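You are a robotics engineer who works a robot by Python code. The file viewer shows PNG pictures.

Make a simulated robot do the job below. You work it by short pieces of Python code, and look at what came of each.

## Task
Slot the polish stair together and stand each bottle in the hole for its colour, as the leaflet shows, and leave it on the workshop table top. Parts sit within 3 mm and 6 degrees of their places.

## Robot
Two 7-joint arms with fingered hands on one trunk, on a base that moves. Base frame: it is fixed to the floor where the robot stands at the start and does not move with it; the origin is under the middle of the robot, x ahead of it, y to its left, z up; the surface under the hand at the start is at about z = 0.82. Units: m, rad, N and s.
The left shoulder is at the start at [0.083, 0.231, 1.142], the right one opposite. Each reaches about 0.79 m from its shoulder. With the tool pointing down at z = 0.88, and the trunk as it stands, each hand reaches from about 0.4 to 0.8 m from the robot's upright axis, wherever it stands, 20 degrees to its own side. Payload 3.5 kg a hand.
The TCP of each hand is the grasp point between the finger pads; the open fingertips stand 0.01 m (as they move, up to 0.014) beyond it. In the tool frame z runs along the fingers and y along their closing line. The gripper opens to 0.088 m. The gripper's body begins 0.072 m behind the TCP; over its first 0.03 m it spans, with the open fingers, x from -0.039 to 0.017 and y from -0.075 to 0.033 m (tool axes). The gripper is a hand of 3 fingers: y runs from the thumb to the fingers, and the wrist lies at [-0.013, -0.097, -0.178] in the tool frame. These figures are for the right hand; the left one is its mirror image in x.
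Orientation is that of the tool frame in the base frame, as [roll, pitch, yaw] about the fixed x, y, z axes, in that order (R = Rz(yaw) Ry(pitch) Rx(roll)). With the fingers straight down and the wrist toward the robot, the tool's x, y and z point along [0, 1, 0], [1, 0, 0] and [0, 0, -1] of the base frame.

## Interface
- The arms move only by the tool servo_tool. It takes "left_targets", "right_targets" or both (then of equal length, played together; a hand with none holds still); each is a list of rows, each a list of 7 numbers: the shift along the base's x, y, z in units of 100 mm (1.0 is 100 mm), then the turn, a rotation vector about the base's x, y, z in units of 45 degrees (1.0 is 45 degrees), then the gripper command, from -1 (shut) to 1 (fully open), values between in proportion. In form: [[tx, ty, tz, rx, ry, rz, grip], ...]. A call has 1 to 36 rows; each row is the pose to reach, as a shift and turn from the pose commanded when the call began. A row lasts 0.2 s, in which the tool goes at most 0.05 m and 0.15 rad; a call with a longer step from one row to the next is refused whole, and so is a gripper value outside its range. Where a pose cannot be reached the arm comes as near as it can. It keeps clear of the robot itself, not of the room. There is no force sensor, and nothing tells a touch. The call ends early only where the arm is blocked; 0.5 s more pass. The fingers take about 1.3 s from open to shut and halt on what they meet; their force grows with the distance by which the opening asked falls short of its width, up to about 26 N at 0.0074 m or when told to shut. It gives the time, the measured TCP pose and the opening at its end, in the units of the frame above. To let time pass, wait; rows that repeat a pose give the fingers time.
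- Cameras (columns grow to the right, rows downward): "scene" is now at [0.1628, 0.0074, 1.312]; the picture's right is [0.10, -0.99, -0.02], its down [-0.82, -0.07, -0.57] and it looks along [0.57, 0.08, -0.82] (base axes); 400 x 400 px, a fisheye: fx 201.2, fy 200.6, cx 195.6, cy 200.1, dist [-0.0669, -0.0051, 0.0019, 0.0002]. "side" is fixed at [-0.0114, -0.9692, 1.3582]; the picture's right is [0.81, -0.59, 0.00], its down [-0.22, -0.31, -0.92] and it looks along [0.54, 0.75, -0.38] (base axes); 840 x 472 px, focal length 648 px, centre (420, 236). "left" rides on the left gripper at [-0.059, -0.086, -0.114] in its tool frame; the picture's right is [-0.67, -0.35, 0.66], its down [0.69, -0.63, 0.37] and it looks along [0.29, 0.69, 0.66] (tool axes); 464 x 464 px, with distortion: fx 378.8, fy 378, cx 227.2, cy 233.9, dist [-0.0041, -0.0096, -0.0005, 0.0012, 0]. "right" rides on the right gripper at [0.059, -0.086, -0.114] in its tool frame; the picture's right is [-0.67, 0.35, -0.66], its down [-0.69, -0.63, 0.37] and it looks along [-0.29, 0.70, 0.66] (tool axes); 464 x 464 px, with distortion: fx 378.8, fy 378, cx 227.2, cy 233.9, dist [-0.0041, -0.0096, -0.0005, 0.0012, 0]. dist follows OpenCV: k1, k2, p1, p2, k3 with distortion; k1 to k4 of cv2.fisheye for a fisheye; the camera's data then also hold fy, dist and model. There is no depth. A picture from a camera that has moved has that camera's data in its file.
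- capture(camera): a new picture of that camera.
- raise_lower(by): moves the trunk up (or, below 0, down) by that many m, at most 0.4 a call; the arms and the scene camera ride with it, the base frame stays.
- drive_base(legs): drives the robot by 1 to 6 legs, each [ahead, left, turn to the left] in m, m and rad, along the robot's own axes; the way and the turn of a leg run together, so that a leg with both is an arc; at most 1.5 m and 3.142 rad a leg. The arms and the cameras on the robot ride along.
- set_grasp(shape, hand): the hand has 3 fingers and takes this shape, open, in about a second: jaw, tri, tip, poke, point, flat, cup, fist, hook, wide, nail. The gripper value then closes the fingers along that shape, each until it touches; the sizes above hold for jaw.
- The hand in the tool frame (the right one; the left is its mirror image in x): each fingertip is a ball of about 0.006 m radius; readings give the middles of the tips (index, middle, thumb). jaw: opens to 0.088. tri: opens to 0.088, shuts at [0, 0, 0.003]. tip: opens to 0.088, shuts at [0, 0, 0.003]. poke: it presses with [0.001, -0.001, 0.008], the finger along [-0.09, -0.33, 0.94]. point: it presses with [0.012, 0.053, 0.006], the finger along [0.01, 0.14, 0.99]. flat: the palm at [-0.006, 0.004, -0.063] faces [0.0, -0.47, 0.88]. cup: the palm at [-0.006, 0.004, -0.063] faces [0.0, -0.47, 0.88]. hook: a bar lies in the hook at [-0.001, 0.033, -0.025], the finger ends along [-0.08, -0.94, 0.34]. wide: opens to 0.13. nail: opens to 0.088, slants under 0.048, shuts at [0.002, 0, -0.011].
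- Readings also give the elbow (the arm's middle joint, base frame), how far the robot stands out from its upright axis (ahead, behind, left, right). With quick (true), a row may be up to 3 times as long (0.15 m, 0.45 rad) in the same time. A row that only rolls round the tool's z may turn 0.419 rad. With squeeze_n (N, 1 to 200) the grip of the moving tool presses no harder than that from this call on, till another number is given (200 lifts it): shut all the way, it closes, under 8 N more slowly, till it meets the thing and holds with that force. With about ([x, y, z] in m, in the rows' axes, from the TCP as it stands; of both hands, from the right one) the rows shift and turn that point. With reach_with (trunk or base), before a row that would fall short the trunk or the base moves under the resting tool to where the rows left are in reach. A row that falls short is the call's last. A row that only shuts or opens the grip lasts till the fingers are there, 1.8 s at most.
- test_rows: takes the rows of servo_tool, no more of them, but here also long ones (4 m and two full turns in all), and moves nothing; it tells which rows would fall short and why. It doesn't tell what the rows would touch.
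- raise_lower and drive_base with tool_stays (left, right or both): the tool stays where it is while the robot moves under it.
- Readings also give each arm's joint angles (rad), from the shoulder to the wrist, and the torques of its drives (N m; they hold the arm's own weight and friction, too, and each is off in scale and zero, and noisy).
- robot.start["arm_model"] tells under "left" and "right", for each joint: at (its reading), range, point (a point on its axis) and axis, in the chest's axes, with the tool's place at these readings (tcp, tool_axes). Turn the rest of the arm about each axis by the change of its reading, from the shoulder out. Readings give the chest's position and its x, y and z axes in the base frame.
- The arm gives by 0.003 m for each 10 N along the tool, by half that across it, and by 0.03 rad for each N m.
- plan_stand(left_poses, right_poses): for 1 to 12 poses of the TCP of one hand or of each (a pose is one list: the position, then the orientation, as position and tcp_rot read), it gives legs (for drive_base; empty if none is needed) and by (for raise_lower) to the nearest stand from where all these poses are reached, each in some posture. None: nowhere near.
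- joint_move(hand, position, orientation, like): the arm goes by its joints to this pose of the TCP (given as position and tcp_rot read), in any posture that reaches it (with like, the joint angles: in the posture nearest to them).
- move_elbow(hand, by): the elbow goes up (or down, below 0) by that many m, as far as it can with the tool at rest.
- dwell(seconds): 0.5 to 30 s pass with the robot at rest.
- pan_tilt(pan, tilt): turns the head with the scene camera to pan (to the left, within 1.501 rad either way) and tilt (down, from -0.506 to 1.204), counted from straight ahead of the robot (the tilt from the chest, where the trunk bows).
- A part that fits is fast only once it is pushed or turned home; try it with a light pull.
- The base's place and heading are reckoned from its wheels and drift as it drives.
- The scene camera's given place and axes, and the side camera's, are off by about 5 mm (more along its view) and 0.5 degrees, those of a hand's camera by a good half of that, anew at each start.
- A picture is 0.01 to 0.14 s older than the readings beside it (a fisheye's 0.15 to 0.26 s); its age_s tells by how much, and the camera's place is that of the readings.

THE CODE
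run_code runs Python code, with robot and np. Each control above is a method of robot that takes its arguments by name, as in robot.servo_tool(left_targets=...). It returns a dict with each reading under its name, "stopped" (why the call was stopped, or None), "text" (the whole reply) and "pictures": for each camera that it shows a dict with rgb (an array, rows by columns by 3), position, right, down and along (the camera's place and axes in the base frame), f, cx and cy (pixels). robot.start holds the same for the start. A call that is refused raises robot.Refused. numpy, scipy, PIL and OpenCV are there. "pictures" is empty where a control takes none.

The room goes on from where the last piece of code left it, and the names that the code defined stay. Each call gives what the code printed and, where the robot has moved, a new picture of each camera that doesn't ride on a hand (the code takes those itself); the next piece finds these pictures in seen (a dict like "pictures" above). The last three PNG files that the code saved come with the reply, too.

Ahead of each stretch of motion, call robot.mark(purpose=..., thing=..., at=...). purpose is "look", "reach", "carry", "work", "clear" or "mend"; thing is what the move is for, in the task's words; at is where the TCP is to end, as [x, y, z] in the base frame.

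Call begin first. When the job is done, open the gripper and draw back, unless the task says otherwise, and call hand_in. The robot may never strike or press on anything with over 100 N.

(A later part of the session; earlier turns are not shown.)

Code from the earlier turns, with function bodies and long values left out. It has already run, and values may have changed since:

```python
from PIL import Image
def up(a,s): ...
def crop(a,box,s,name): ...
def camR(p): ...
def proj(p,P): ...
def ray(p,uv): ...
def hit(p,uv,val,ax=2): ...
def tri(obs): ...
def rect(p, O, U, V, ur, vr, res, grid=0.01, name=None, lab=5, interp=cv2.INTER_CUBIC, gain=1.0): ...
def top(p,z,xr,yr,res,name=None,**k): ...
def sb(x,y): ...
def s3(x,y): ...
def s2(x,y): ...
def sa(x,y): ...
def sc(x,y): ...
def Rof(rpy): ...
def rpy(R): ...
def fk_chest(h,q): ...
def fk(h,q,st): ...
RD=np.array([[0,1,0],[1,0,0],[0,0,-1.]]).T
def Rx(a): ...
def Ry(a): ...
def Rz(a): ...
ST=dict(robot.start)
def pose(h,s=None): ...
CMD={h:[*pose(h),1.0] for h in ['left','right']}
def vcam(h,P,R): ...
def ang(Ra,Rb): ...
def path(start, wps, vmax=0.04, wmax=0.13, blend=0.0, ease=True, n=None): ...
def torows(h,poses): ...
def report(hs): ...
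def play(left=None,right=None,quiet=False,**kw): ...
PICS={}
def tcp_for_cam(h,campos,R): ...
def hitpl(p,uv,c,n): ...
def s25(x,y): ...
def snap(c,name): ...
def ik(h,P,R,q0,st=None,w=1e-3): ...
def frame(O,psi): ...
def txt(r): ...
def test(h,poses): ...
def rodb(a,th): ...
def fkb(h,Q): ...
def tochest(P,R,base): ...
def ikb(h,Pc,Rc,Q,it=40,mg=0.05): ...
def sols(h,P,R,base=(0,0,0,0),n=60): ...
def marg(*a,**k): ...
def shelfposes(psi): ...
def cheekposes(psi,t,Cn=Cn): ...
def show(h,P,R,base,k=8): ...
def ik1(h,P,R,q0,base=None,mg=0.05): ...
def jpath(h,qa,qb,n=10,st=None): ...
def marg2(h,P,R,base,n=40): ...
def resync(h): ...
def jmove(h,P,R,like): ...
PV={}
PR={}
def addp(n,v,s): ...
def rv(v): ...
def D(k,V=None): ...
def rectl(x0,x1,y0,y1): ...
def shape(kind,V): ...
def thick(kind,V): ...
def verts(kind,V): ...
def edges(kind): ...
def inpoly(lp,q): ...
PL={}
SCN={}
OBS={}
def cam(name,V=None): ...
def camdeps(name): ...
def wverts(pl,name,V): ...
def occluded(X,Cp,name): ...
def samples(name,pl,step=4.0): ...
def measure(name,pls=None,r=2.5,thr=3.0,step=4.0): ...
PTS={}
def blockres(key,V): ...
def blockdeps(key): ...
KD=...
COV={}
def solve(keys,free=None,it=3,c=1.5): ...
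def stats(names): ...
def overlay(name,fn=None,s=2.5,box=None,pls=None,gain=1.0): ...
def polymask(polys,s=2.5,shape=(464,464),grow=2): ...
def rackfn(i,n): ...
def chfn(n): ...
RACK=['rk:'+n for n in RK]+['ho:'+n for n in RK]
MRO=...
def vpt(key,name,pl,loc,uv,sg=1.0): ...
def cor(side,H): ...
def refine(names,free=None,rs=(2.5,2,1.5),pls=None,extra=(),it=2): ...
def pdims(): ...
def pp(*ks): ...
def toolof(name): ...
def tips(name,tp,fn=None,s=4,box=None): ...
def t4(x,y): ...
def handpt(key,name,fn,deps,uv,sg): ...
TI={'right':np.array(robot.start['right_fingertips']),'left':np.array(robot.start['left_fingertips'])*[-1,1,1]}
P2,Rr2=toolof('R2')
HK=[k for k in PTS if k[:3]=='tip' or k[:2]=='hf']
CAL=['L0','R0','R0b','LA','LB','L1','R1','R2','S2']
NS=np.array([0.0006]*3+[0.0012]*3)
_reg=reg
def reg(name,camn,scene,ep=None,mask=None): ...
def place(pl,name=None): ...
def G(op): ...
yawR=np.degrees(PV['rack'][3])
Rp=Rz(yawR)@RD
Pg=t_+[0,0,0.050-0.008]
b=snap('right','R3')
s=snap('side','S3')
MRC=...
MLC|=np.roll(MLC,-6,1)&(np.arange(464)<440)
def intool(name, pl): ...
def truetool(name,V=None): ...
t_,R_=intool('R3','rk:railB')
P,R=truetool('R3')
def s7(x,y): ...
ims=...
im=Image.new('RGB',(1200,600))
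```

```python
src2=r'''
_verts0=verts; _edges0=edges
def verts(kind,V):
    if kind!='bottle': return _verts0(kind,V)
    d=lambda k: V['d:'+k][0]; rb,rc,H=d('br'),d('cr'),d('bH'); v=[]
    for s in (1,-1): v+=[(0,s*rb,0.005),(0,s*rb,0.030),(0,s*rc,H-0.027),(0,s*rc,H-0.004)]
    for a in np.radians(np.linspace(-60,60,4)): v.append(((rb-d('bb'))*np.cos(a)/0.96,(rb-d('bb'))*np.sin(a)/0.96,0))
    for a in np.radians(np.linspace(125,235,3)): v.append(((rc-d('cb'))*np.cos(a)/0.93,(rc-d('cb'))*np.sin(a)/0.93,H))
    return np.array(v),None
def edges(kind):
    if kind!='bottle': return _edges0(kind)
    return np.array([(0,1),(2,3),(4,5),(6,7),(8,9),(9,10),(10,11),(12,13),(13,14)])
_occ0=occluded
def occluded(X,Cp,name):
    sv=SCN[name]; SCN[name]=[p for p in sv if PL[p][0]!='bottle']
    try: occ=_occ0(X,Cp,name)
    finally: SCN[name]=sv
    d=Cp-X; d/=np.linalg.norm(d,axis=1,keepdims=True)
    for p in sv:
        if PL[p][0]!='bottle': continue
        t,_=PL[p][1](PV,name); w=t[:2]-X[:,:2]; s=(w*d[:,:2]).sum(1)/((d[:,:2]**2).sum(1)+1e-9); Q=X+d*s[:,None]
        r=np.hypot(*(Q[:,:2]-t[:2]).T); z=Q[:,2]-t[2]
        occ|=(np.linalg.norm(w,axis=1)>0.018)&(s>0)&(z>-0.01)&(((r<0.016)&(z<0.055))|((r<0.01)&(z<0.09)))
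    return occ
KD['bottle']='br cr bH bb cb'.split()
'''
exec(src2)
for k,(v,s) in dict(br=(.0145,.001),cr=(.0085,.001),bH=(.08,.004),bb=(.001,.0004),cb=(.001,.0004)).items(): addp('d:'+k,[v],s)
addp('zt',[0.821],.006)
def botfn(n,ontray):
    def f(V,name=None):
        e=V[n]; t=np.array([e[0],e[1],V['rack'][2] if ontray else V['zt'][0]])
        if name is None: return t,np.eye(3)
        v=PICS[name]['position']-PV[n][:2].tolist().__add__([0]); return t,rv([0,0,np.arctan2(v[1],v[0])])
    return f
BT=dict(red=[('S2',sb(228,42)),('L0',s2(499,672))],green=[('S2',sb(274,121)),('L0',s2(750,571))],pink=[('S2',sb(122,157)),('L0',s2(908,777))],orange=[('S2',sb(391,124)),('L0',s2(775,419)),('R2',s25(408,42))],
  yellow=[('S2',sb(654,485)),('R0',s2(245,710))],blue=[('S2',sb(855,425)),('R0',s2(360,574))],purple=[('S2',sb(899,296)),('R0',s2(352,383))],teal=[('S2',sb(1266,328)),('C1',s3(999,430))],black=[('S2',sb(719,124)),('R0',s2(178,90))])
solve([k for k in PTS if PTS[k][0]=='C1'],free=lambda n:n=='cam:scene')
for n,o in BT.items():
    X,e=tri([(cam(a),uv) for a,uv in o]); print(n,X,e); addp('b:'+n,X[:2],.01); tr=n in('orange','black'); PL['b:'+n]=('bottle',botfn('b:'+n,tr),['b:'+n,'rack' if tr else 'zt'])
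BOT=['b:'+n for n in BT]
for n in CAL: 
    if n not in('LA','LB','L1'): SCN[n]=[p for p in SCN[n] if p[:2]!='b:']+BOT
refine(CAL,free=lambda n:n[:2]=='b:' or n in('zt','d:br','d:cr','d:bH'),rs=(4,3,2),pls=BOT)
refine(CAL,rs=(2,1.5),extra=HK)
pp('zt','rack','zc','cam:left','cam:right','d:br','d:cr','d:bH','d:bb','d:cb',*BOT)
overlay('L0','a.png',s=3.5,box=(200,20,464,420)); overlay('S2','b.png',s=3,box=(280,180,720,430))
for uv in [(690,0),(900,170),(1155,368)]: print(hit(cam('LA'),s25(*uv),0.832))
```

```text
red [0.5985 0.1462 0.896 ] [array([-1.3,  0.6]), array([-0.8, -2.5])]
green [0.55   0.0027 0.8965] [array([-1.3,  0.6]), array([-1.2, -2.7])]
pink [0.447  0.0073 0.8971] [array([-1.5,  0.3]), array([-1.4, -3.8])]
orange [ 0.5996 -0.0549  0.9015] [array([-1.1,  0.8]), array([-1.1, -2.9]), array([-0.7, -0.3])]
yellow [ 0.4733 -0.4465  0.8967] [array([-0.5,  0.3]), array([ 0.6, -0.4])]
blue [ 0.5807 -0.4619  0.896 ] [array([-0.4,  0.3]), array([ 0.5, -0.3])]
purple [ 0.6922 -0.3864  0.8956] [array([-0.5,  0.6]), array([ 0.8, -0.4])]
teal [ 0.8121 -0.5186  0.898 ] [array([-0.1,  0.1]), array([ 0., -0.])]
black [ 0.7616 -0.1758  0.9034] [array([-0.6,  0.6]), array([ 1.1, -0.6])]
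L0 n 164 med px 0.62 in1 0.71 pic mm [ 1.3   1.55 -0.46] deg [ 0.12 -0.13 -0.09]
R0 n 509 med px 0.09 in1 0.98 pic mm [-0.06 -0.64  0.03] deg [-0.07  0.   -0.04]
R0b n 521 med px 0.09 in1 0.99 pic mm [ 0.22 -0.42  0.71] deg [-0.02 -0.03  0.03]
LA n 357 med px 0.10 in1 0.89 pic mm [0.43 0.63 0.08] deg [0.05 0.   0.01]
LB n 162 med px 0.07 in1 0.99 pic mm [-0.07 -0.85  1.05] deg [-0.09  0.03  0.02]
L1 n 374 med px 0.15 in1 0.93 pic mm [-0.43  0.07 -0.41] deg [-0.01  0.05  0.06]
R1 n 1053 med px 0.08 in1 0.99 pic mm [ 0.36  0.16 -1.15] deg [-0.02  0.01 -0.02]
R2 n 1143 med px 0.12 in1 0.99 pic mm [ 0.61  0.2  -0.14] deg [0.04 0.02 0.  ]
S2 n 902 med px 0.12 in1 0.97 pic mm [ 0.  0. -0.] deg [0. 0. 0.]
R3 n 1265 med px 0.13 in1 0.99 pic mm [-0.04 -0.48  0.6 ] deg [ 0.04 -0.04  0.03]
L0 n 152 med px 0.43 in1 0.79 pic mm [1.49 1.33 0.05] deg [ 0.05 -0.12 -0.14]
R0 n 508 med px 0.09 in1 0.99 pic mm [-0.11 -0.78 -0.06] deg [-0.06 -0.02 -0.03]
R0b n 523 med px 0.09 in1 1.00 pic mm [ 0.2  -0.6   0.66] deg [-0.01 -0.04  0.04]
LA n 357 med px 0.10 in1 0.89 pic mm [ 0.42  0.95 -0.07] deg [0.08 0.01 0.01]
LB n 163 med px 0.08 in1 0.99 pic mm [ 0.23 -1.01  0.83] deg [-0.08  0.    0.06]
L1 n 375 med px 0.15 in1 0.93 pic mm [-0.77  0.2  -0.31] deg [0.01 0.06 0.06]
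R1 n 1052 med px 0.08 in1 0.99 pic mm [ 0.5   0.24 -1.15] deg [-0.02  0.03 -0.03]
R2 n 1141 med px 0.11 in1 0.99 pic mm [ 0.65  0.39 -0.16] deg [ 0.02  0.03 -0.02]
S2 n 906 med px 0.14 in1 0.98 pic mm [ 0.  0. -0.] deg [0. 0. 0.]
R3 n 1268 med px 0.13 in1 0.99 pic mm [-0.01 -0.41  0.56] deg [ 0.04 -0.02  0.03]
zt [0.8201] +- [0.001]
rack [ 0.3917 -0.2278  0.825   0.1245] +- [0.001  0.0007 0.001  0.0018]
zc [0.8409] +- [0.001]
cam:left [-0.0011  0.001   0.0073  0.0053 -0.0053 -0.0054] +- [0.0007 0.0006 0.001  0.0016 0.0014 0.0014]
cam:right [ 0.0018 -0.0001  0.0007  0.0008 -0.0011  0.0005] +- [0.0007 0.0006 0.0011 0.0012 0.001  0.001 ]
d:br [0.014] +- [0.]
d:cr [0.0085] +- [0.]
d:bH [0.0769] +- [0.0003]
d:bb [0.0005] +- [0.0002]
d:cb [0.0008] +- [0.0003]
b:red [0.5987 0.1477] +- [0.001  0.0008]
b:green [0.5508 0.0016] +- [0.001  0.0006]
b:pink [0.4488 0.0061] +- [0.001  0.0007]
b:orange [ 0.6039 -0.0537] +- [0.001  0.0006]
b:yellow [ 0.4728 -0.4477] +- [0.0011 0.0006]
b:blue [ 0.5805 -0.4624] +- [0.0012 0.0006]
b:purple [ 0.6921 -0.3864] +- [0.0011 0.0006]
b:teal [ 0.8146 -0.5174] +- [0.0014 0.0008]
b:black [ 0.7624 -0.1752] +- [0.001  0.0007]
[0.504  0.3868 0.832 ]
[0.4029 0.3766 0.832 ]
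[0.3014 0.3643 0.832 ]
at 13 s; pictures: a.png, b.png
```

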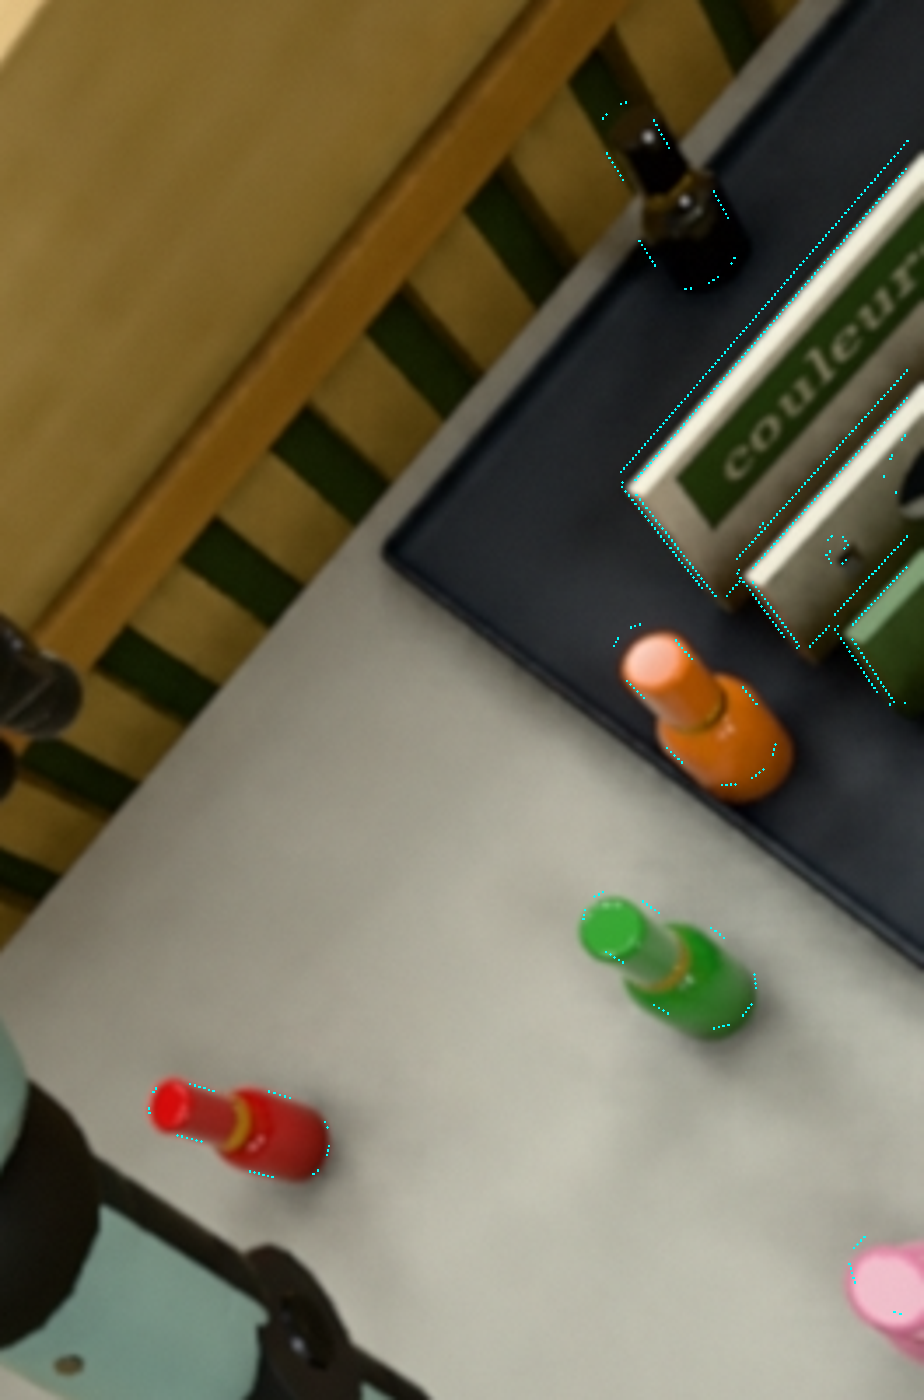

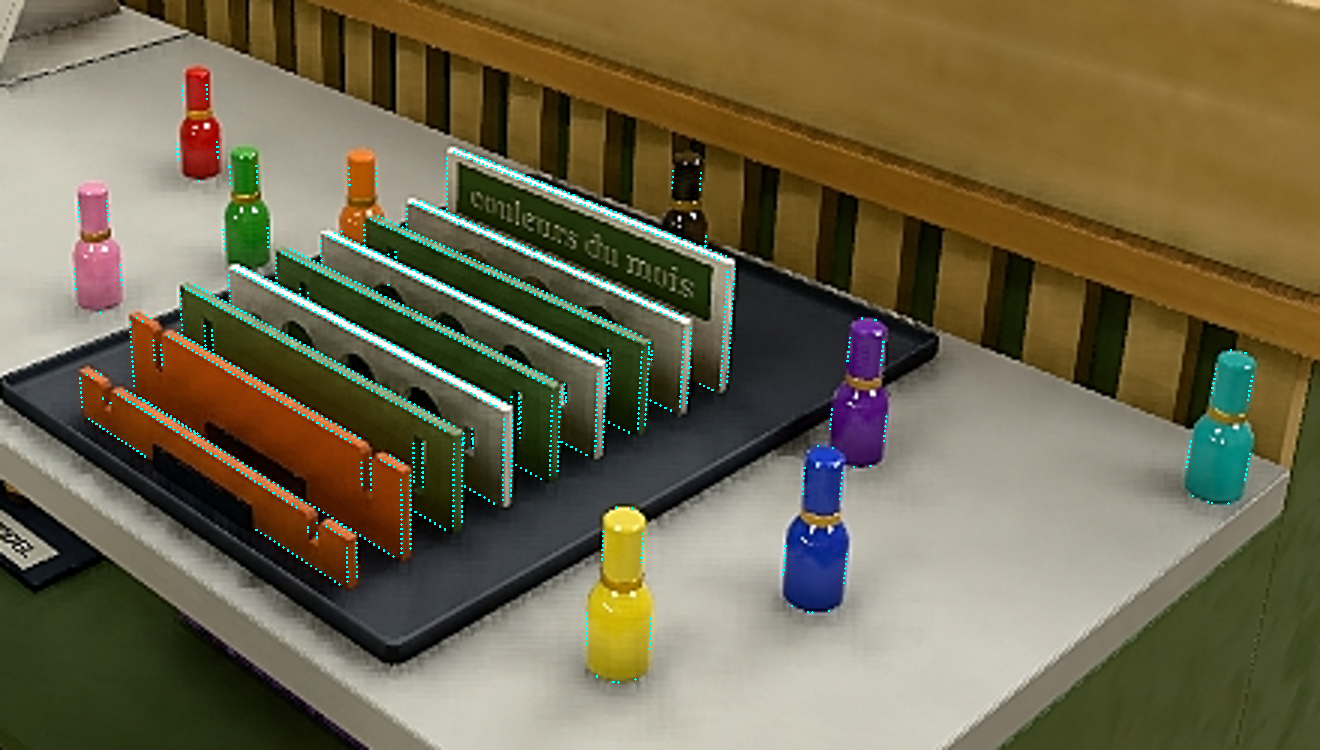

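```python
for k in [k for k in OBS if k[0]=='L0']: del OBS[k]
def c35(x,y): return (200+(x+.5)/3.5-.5,20+(y+.5)/3.5-.5)
ex=[]
for n,uv in dict(red=(171,1104),green=(612,930),orange=(655,663),pink=(888,1286)).items():
    vpt('L0'+n,'L0','b:'+n,lambda V:(0,0,D('bH',V)),c35(*uv),0.4); ex.append('L0'+n)
vpt('L0s','L0','rk:sign',cor(1,'HS'),c35(636,502),0.4); vpt('L0w','L0','rk:w3',cor(1,'W'),c35(754,589),0.4); ex+=['L0s','L0w']
for n in ('red','green','pink'): PR['b:'+n]=(PV['b:'+n].copy(),np.array([.01,.01]))
solve([k for k in OBS if k[0] in CAL]+HK+ex,it=4)
print({k:(blockres(k,PV)*PTS[k][4]).round(1).tolist() for k in ex})
refine(CAL,rs=(2,1.5),extra=HK)
pp('zt','rack','zc','ep0','cam:left','cam:right','cam:side','d:bH','tr:c1','tr:c2',*BOT); pdims()
overlay('L0','a.png',s=3.5,box=(200,20,464,420)); overlay('L1','b.png')
```

```text
{'L0red': [-0.0, 0.3], 'L0green': [0.3, 0.1], 'L0orange': [-2.5, -0.1], 'L0pink': [-0.1, -0.1], 'L0s': [0.5, -0.4], 'L0w': [0.2, 0.2]}
L0 n 218 med px 0.19 in1 0.87 pic mm [0.68 0.21 0.64] deg [ 0.04 -0.01 -0.04]
R0 n 508 med px 0.08 in1 0.99 pic mm [-0.23 -0.33 -0.42] deg [-0.04 -0.01 -0.03]
R0b n 523 med px 0.09 in1 0.99 pic mm [ 0.1  -0.15  0.33] deg [ 0.   -0.03  0.04]
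LA n 357 med px 0.10 in1 0.89 pic mm [ 0.61  0.86 -0.07] deg [ 0.06 -0.03 -0.01]
LB n 164 med px 0.08 in1 0.99 pic mm [ 0.06 -0.49  0.74] deg [-0.06 -0.   -0.01]
L1 n 374 med px 0.15 in1 0.93 pic mm [-0.45 -0.06 -0.25] deg [0.   0.01 0.07]
R1 n 1052 med px 0.08 in1 0.99 pic mm [ 0.38  0.16 -1.18] deg [-0.02  0.03 -0.02]
R2 n 1140 med px 0.11 in1 1.00 pic mm [ 0.56  0.27 -0.11] deg [ 0.03  0.03 -0.01]
S2 n 901 med px 0.11 in1 0.99 pic mm [-0.  0. -0.] deg [0. 0. 0.]
R3 n 1267 med px 0.12 in1 1.00 pic mm [-0.14 -0.34  0.64] deg [ 0.03 -0.03  0.02]
zt [0.8213] +- [0.001]
rack [ 0.3906 -0.2269  0.8258  0.1242] +- [0.001  0.0007 0.001  0.0018]
zc [0.8414] +- [0.001]
ep0 [-0.0002  0.0012 -0.0003] +- [0.0005 0.0005 0.0008]
cam:left [-0.0006  0.0002  0.0069  0.0071 -0.0027  0.    ] +- [0.0007 0.0006 0.001  0.0016 0.0014 0.0014]
cam:right [ 0.0013 -0.0008 -0.0009  0.0021 -0.0014  0.0007] +- [0.0007 0.0006 0.0011 0.0012 0.001  0.001 ]
cam:side [-0.0016  0.0007 -0.0047  0.0074  0.0002  0.0014] +- [0.0017 0.0013 0.0012 0.0009 0.0012 0.0009]
d:bH [0.0768] +- [0.0003]
tr:c1 [0.2921 0.3823 0.1243] +- [0.0009 0.0007 0.0018]
tr:c2 [0.2673 0.581  0.1245] +- [0.001  0.0007 0.0018]
b:red [0.6007 0.1482] +- [0.001  0.0008]
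b:green [0.5518 0.0037] +- [0.0009 0.0006]
b:pink [0.4487 0.0076] +- [0.0009 0.0006]
b:orange [ 0.6027 -0.0529] +- [0.001  0.0006]
b:yellow [ 0.4713 -0.4466] +- [0.0011 0.0006]
b:blue [ 0.579  -0.4613] +- [0.0011 0.0006]
b:purple [ 0.6905 -0.3855] +- [0.0011 0.0006]
b:teal [ 0.8131 -0.5166] +- [0.0014 0.0008]
b:black [ 0.7611 -0.1745] +- [0.001  0.0007]
{'L': (np.float64(219.99), np.float64(0.05)), 'S': (np.float64(170.03), np.float64(0.04)), 'sw': (np.float64(6.84), np.float64(0.05)), 't': (np.float64(5.81), np.float64(0.03)), 'HB': (np.float64(50.0), np.float64(0.05)), 'HF': (np.float64(27.99), np.float64(0.05)), 'W': (np.float64(55.96), np.float64(0.04)), 'gs': (np.float64(31.41), np.float64(0.23)), 'ws': (np.float64(15.3), np.float64(0.2)), 'hr': (np.float64(15.8), np.float64(0.04)), 'hp': (np.float64(50.01), np.float64(0.04)), 'HS': (np.float64(79.99), np.float64(0.05)), 'sd': (np.float64(10.83), np.float64(2.1)), 'A': (np.float64(209.99), np.float64(0.05)), 'st': (np.float64(60.02), np.float64(0.03)), 'ri': (np.float64(35.98), np.float64(0.04)), 'h0': (np.float64(39.98), np.float64(0.04)), 'ph': (np.float64(23.16), np.float64(0.1)), 'pw': (np.float64(30.04), np.float64(0.04)), 'tw': (np.float64(14.14), np.float64(0.15)), 'tb': (np.float64(10.03), np.float64(0.1)), 'Ht': (np.float64(170.01), np.float64(0.05)), 'a1': (np.float64(30.01), np.float64(0.05)), 'a2': (np.float64(159.99), np.float64(0.04)), 'a3': (np.float64(195.01), np.float64(0.05)), 'cd': (np.float64(12.5), np.float64(0.24)), 'br': (np.float64(14.04), np.float64(0.04)), 'cr': (np.float64(8.43), np.float64(0.04)), 'bH': (np.float64(76.79), np.float64(0.26)), 'bb': (np.float64(0.55), np.float64(0.18)), 'cb': (np.float64(0.77), np.float64(0.26))}
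at 13 s; pictures: a.png, b.png
```

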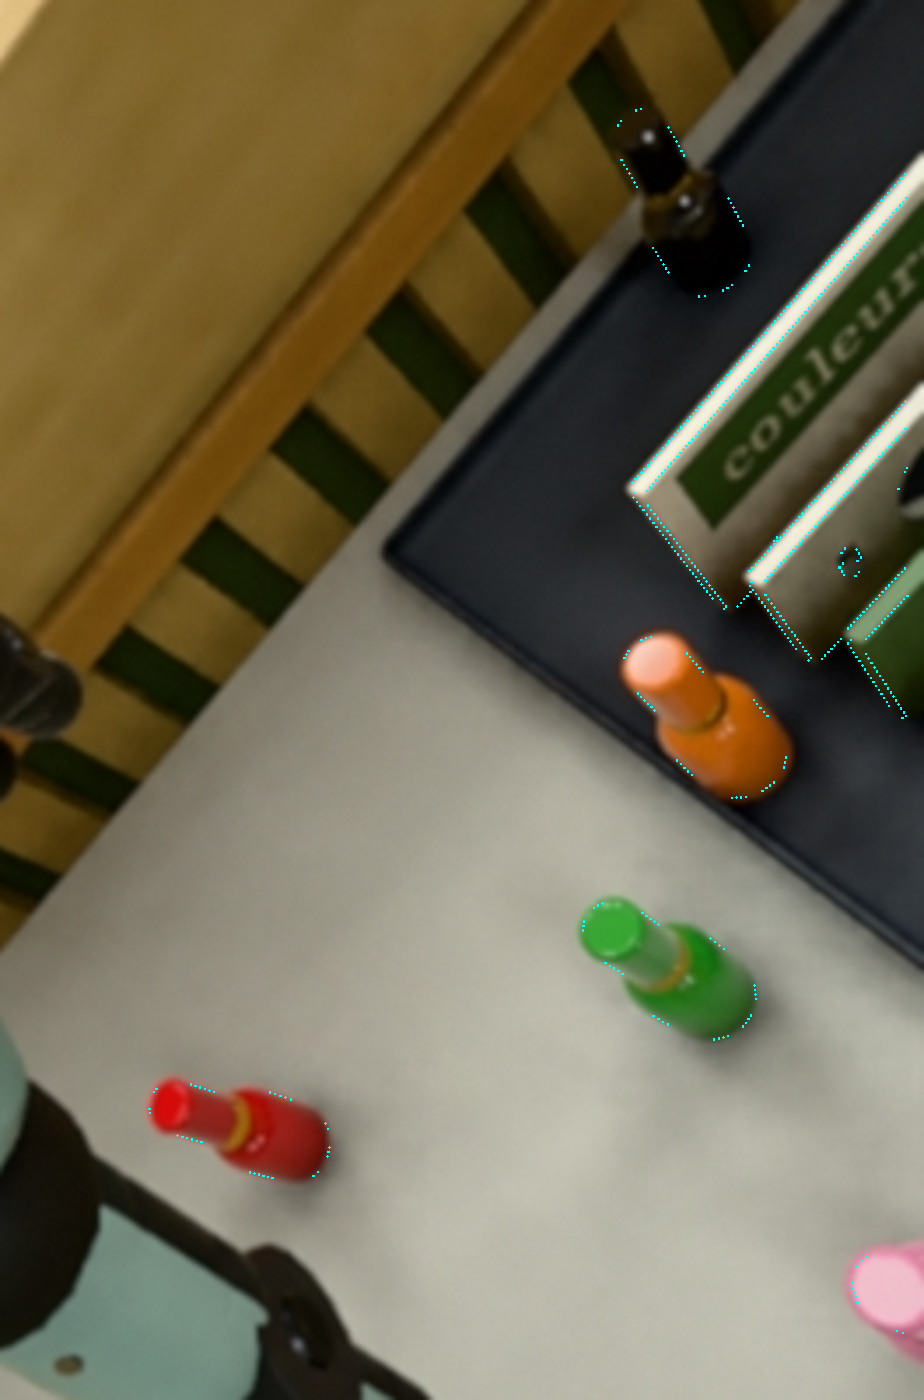

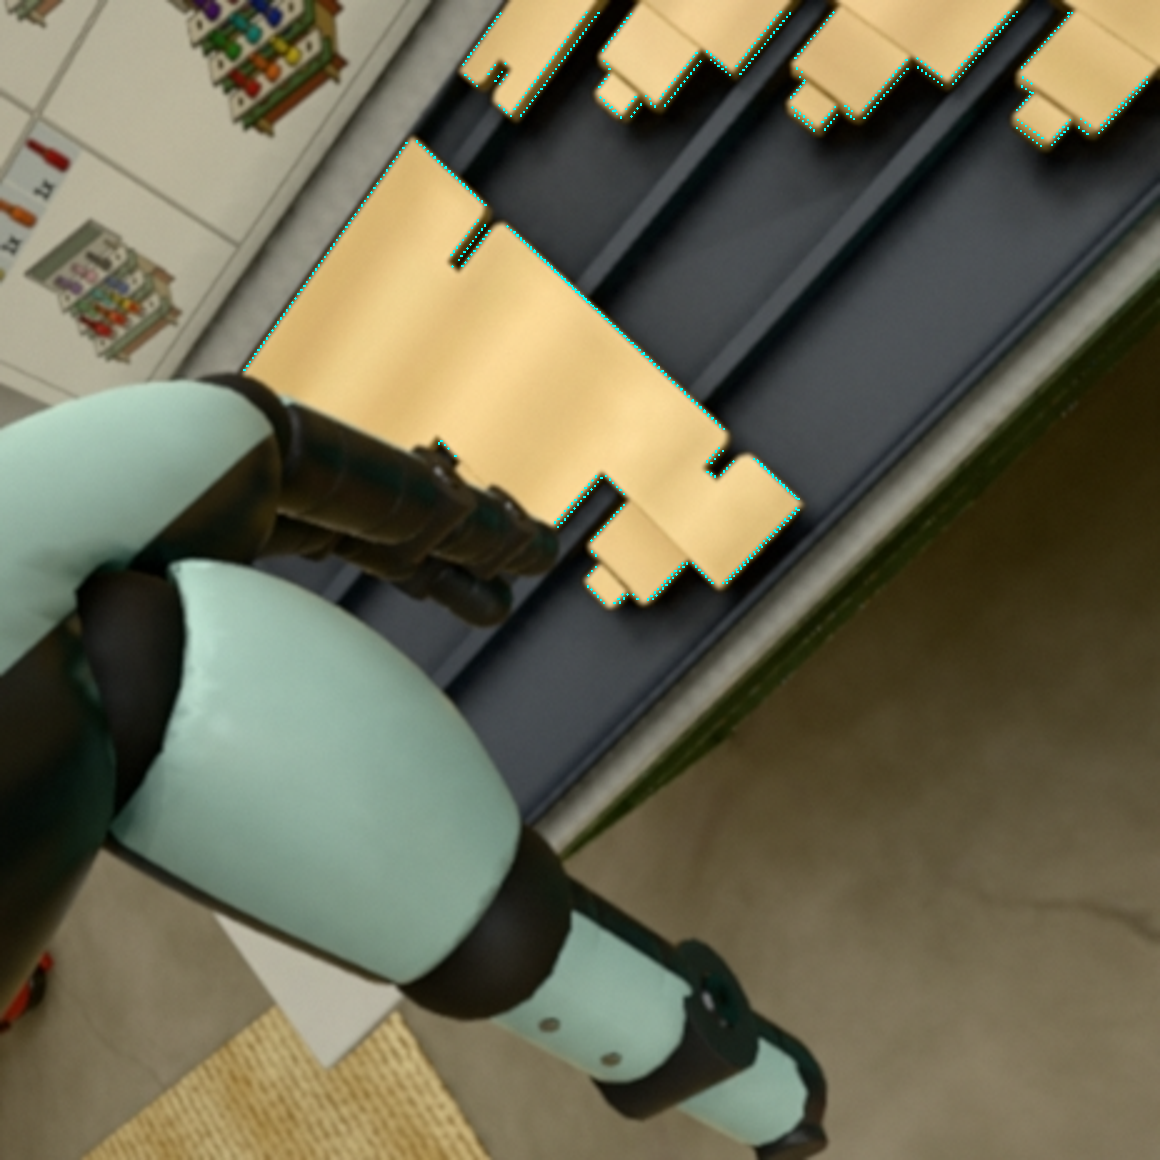

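```python
t_,R_=intool('R3','rk:railB'); c_=t_+R_@[0,0.05,0]; print(c_)
P0,Rc0,_=CMD['right']
Pg=P0+Rc0@(c_-[0,0.0010,-0.0055]); print(Pg)
Pg2=Pg+Rc0@[0,0.0013,0]
robot.mark(purpose='reach',thing='back rail',at=Pg.tolist())
g=G(0.013)
play(right=path(CMD['right'],[(Pg+[0,0,0.02],Rc0,g),(Pg,Rc0,g)],vmax=0.009))
print(ST['right_fingertips'])
play(right=[(Pg2,Rc0,-1)]*1)
print(ST['right_fingertips'])
b=snap('right','R4'); up(b['rgb'],2.5).save('a.png')
reg('R4','right',RACK+BOT,None,MRC)
s=snap('side','S4'); crop(s['rgb'],(290,200,440,370),7,'b.png')
```

```text
[ 0.0023 -0.003   0.0259]
[ 0.4219 -0.2216  0.8708]
right pos [ 0.4214 -0.2207  0.8702] err mm [-0.5  0.9 -0.6] rot err deg [ 0.04  0.15 -0.24] open 0.0111 q [0.431, 1.227, -0.258, 2.044, 1.321, -1.372, 0.972]
t 14.4
[[0.0053, 0.0123, 0.0027], [-0.009, 0.0136, 0.0036], [0.0, -0.0139, 0.0027]]
right pos [ 0.4221 -0.221   0.8711] err mm [-1.1  0.4  0.3] rot err deg [ 0.04  0.15 -0.13] open 0.0 q [0.436, 1.225, -0.262, 2.04, 1.321, -1.374, 0.97]
t 15.0
[[0.0047, 0.007, 0.0039], [-0.0092, 0.0065, 0.0035], [0.0007, -0.0092, 0.002]]
at 15 s; pictures: scene, side, a.png, b.png
```

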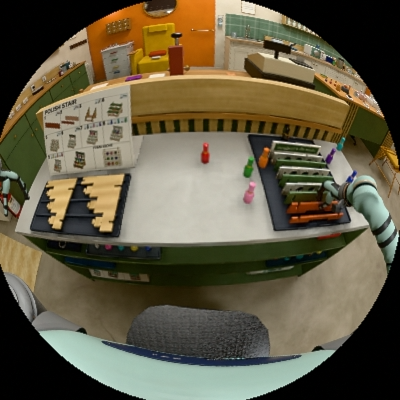

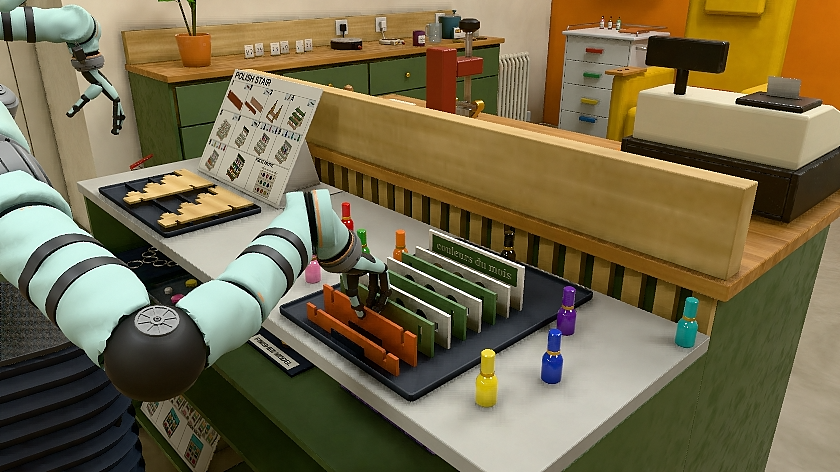

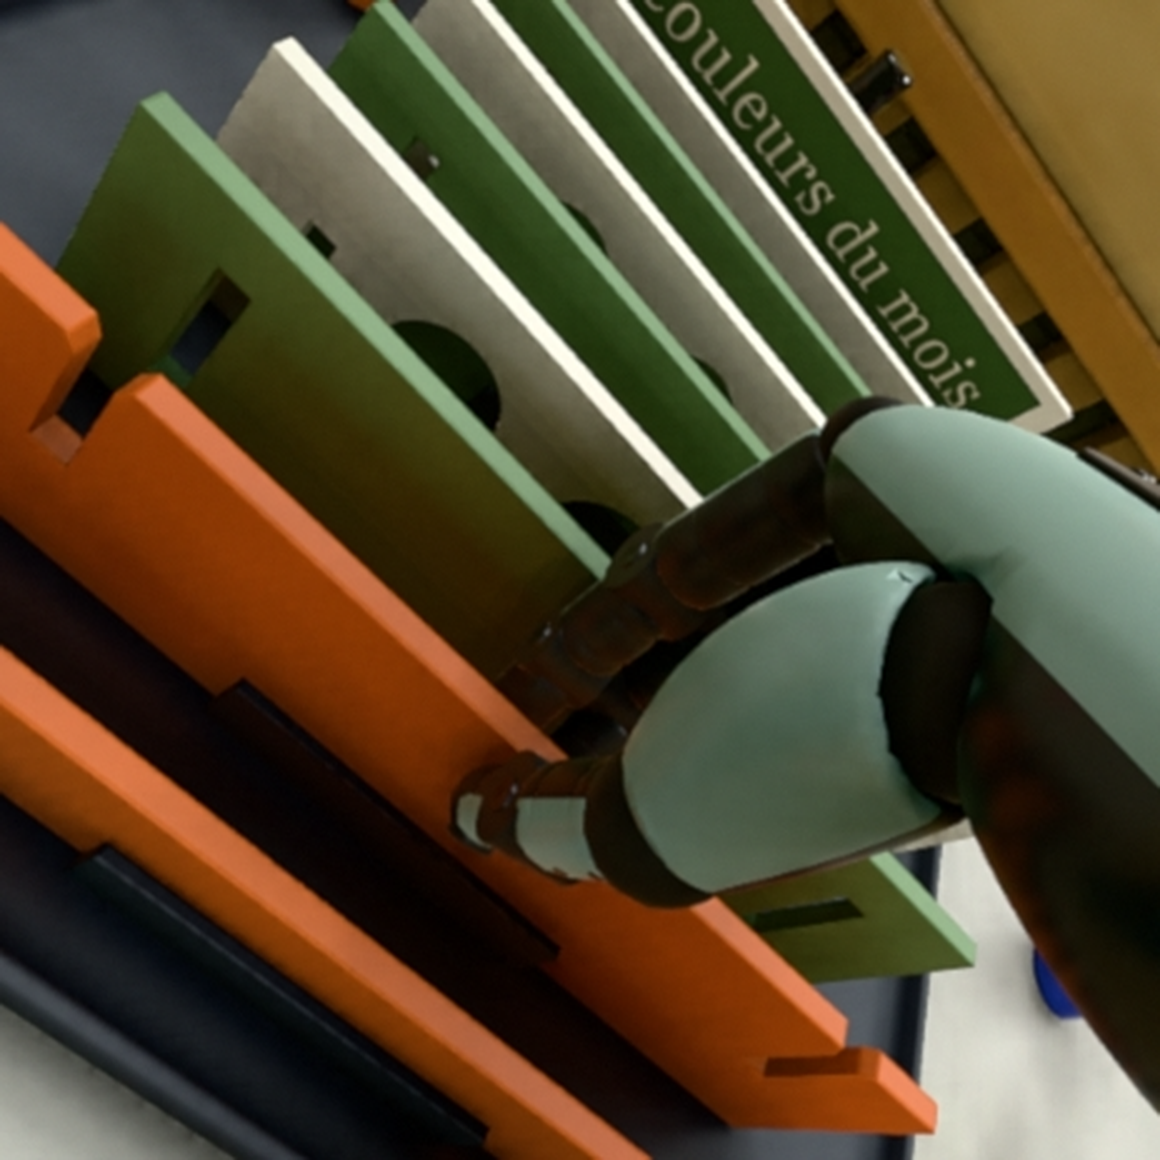

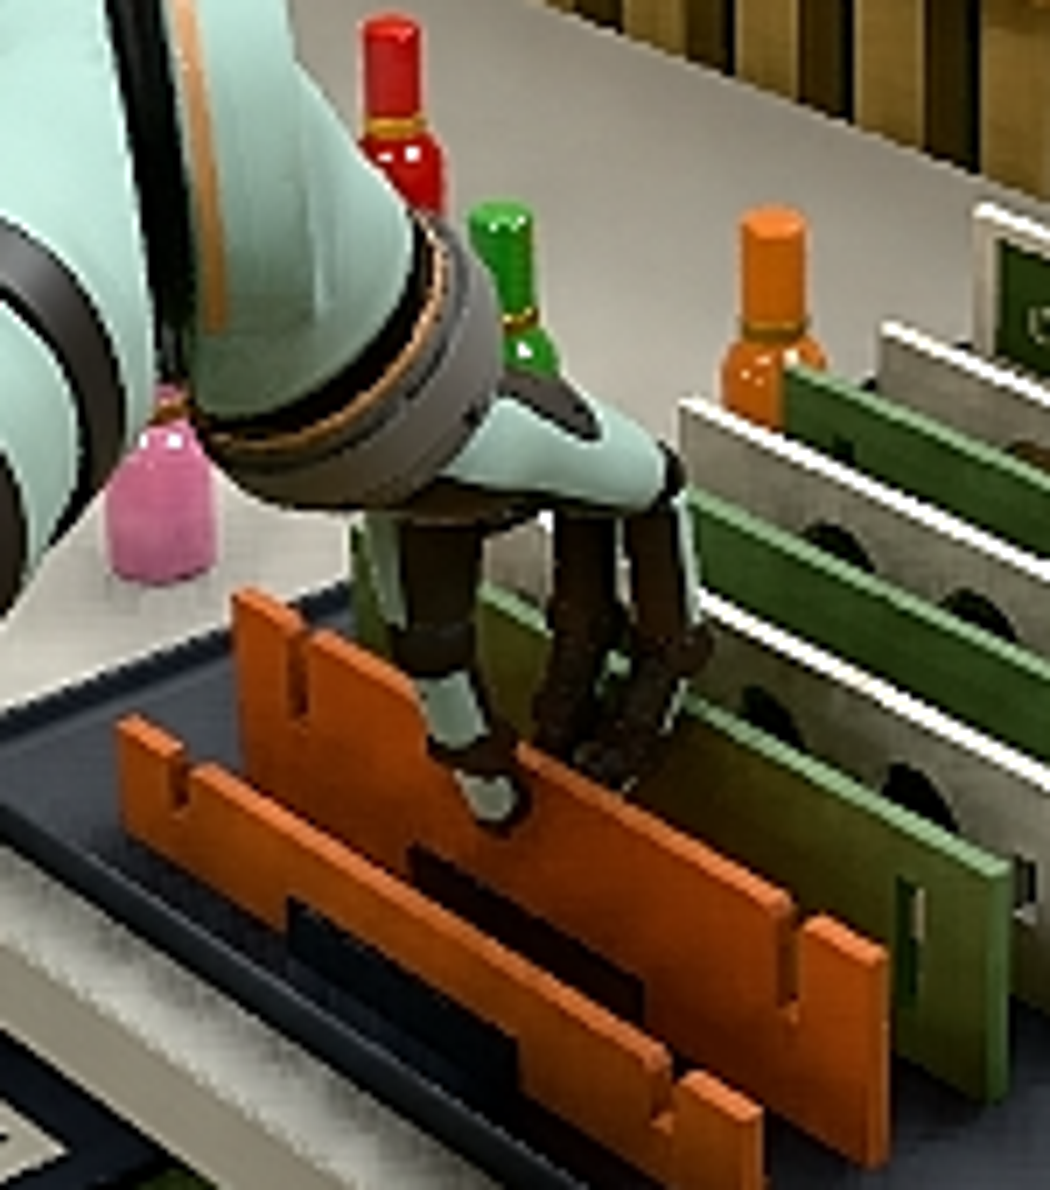

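```python
PSI=5.0; RS=Rz(PSI); OS=np.array([0.333,0.238,PV['zt'][0]])
Rpl=RS@RD; Ppl=OS+RS@[0.16,0,0.0445]
P0,Rc0,_=CMD['right']
robot.mark(purpose='carry',thing='back rail',at=Ppl.tolist())
w=[(P0+[0,0,0.02],Rc0,-1,0.012),(np.r_[P0[:2],0.975],Rc0,-1,0.035),(np.r_[Ppl[0]-0.01,Ppl[1]-0.06,0.975],Rpl,-1),(Ppl+[0,0,0.022],Rpl,-1,0.03)]
pa=path(CMD['right'],w,vmax=0.045,blend=1.2); print(np.array([p[0] for p in pa]).round(3)); test('right',pa)
play(right=pa)
print(ST['right_fingertips'])
b=snap('right','R5'); up(b['rgb'],2.5).save('a.png'); s=snap('side','S5')
```

```text
[[ 0.423 -0.221  0.875]
 [ 0.423 -0.221  0.889]
 [ 0.423 -0.221  0.912]
 [ 0.423 -0.22   0.941]
 [ 0.425 -0.206  0.964]
 [ 0.43  -0.176  0.974]
 [ 0.436 -0.134  0.975]
 [ 0.442 -0.091  0.975]
 [ 0.448 -0.048  0.975]
 [ 0.454 -0.005  0.975]
 [ 0.46   0.038  0.975]
 [ 0.467  0.081  0.975]
 [ 0.473  0.124  0.975]
 [ 0.478  0.164  0.972]
 [ 0.483  0.194  0.961]
 [ 0.486  0.215  0.941]
 [ 0.489  0.232  0.917]
 [ 0.491  0.246  0.896]
 [ 0.492  0.252  0.888]]
every row is in reach
right pos [0.494  0.2498 0.8868] err mm [ 1.6 -2.1 -1. ] rot err deg [-0.12  0.02  0.17] open 0.0 q [1.497, 0.089, -1.063, 1.171, 1.119, -1.735, 1.744]
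t 20.0
[[0.0041, 0.0061, 0.0034], [-0.0086, 0.0059, 0.0023], [0.0, -0.006, 0.0014]]
at 20 s; pictures: scene, side, a.png
```

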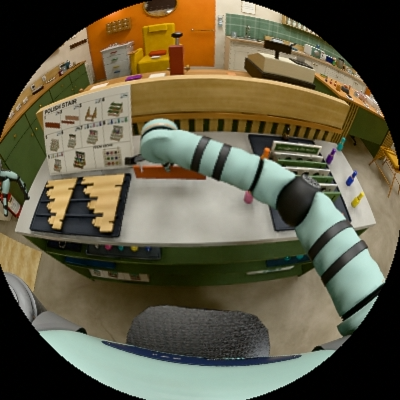

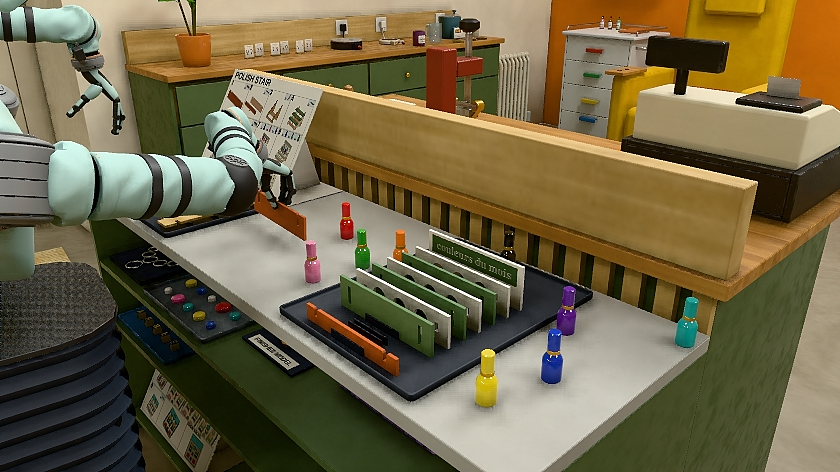

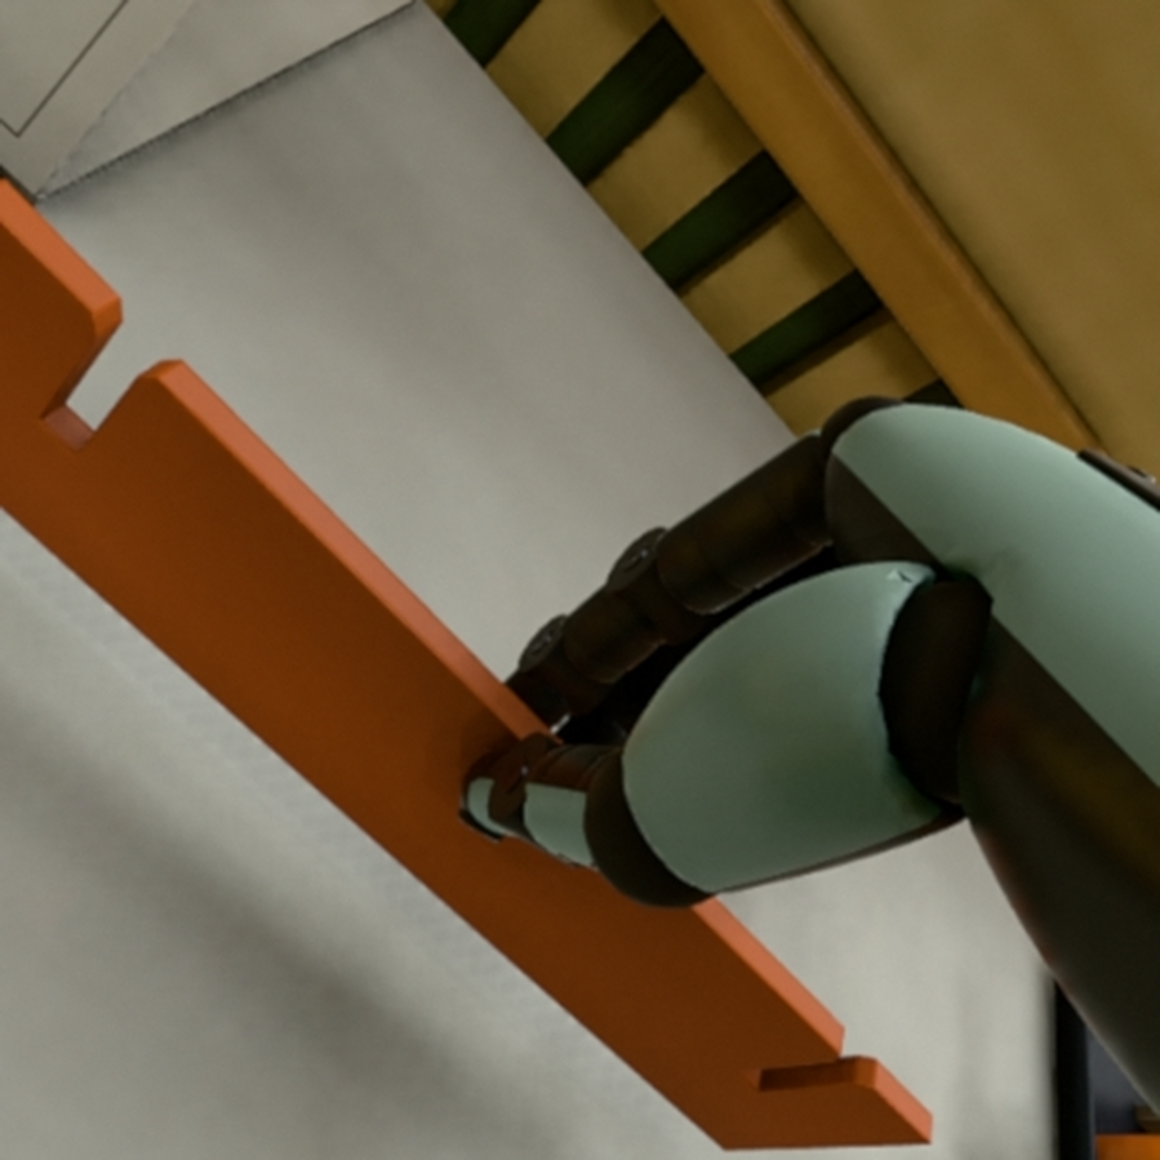

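```python
COMP={}
def held(pl,kind,hand,t0,R0,sg=(.004,.004,.004,.15,.15,.15),piv=None):
    piv=np.zeros(3) if piv is None else np.array(piv,float)
    addp(pl,np.zeros(6),sg)
    def rel(V):
        e=V[pl]; A=rv(e[3:]); return piv+A@(t0-piv)+e[:3],A@R0
    def fn(V,name):
        P,R=truetool(name if PICS[name]['cam']==hand else COMP[name][hand],V); t,Rr=rel(V); return P+R@t,R@Rr
    PL[pl]=(kind,fn,lambda name:[pl,'pic:'+(name if PICS[name]['cam']==hand else COMP[name][hand])]); REL[pl]=rel
REL={}
MRC=polymask([[(498,680),(530,620),(570,605),(625,530),(665,520),(820,425),(870,393),(1000,410),(1160,480),(1160,1160),(1090,1050),(965,835),(715,897),(660,912),(595,875),(540,870),(455,830),(455,780),(520,735),(545,735)]],grow=3)
RPL=np.array([[1,0,0],[0,0,-1],[0,1,0.]]).T   # plate in the tool: length along x, top edge toward the palm
held('h:railB','railB','right',np.array([0,0,0.0445]),RPL)
reg('R5','right',['h:railB'],None,MRC)
for i,(l,uv) in enumerate([((-.11,0,-.003),(724,1148)),((-.11,.05,-.003),(931,1141)),((.085+.0034,.025,-.003),(42,417))]): vpt('q%d'%i,'R5','h:railB',l,s25(*uv))
solve(['q0','q1','q2'],free=lambda n:n=='h:railB',it=5)
refine(['R5'],free=lambda n:n=='h:railB',rs=(4,3,2,1.5))
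print(PV['h:railB'][:3]*1e3,np.degrees(PV['h:railB'][3:]),COV['h:railB'])
overlay('R5','a.png')
reg('S5','side',['h:railB']+[r for r in RACK if r!='rk:railB']+BOT); COMP['S5']={'right':'R5'}
overlay('S5','b.png',s=8,box=(230,160,370,290))
print(toolof('R5')[0],CMD['right'][0],pose('right')[0])
```

```text
R5 n 357 med px 0.25 in1 0.99 pic mm [0. 0. 0.] deg [0. 0. 0.]
[-0.9233  0.1241 -0.4833] [3.199  1.0874 1.2612] [0.0001 0.0001 0.0001 0.0019 0.0018 0.0015]
[0.4924 0.2496 0.8883] [0.4924 0.2519 0.8878] [0.494  0.2498 0.8868]
at 20 s; pictures: a.png, b.png
```

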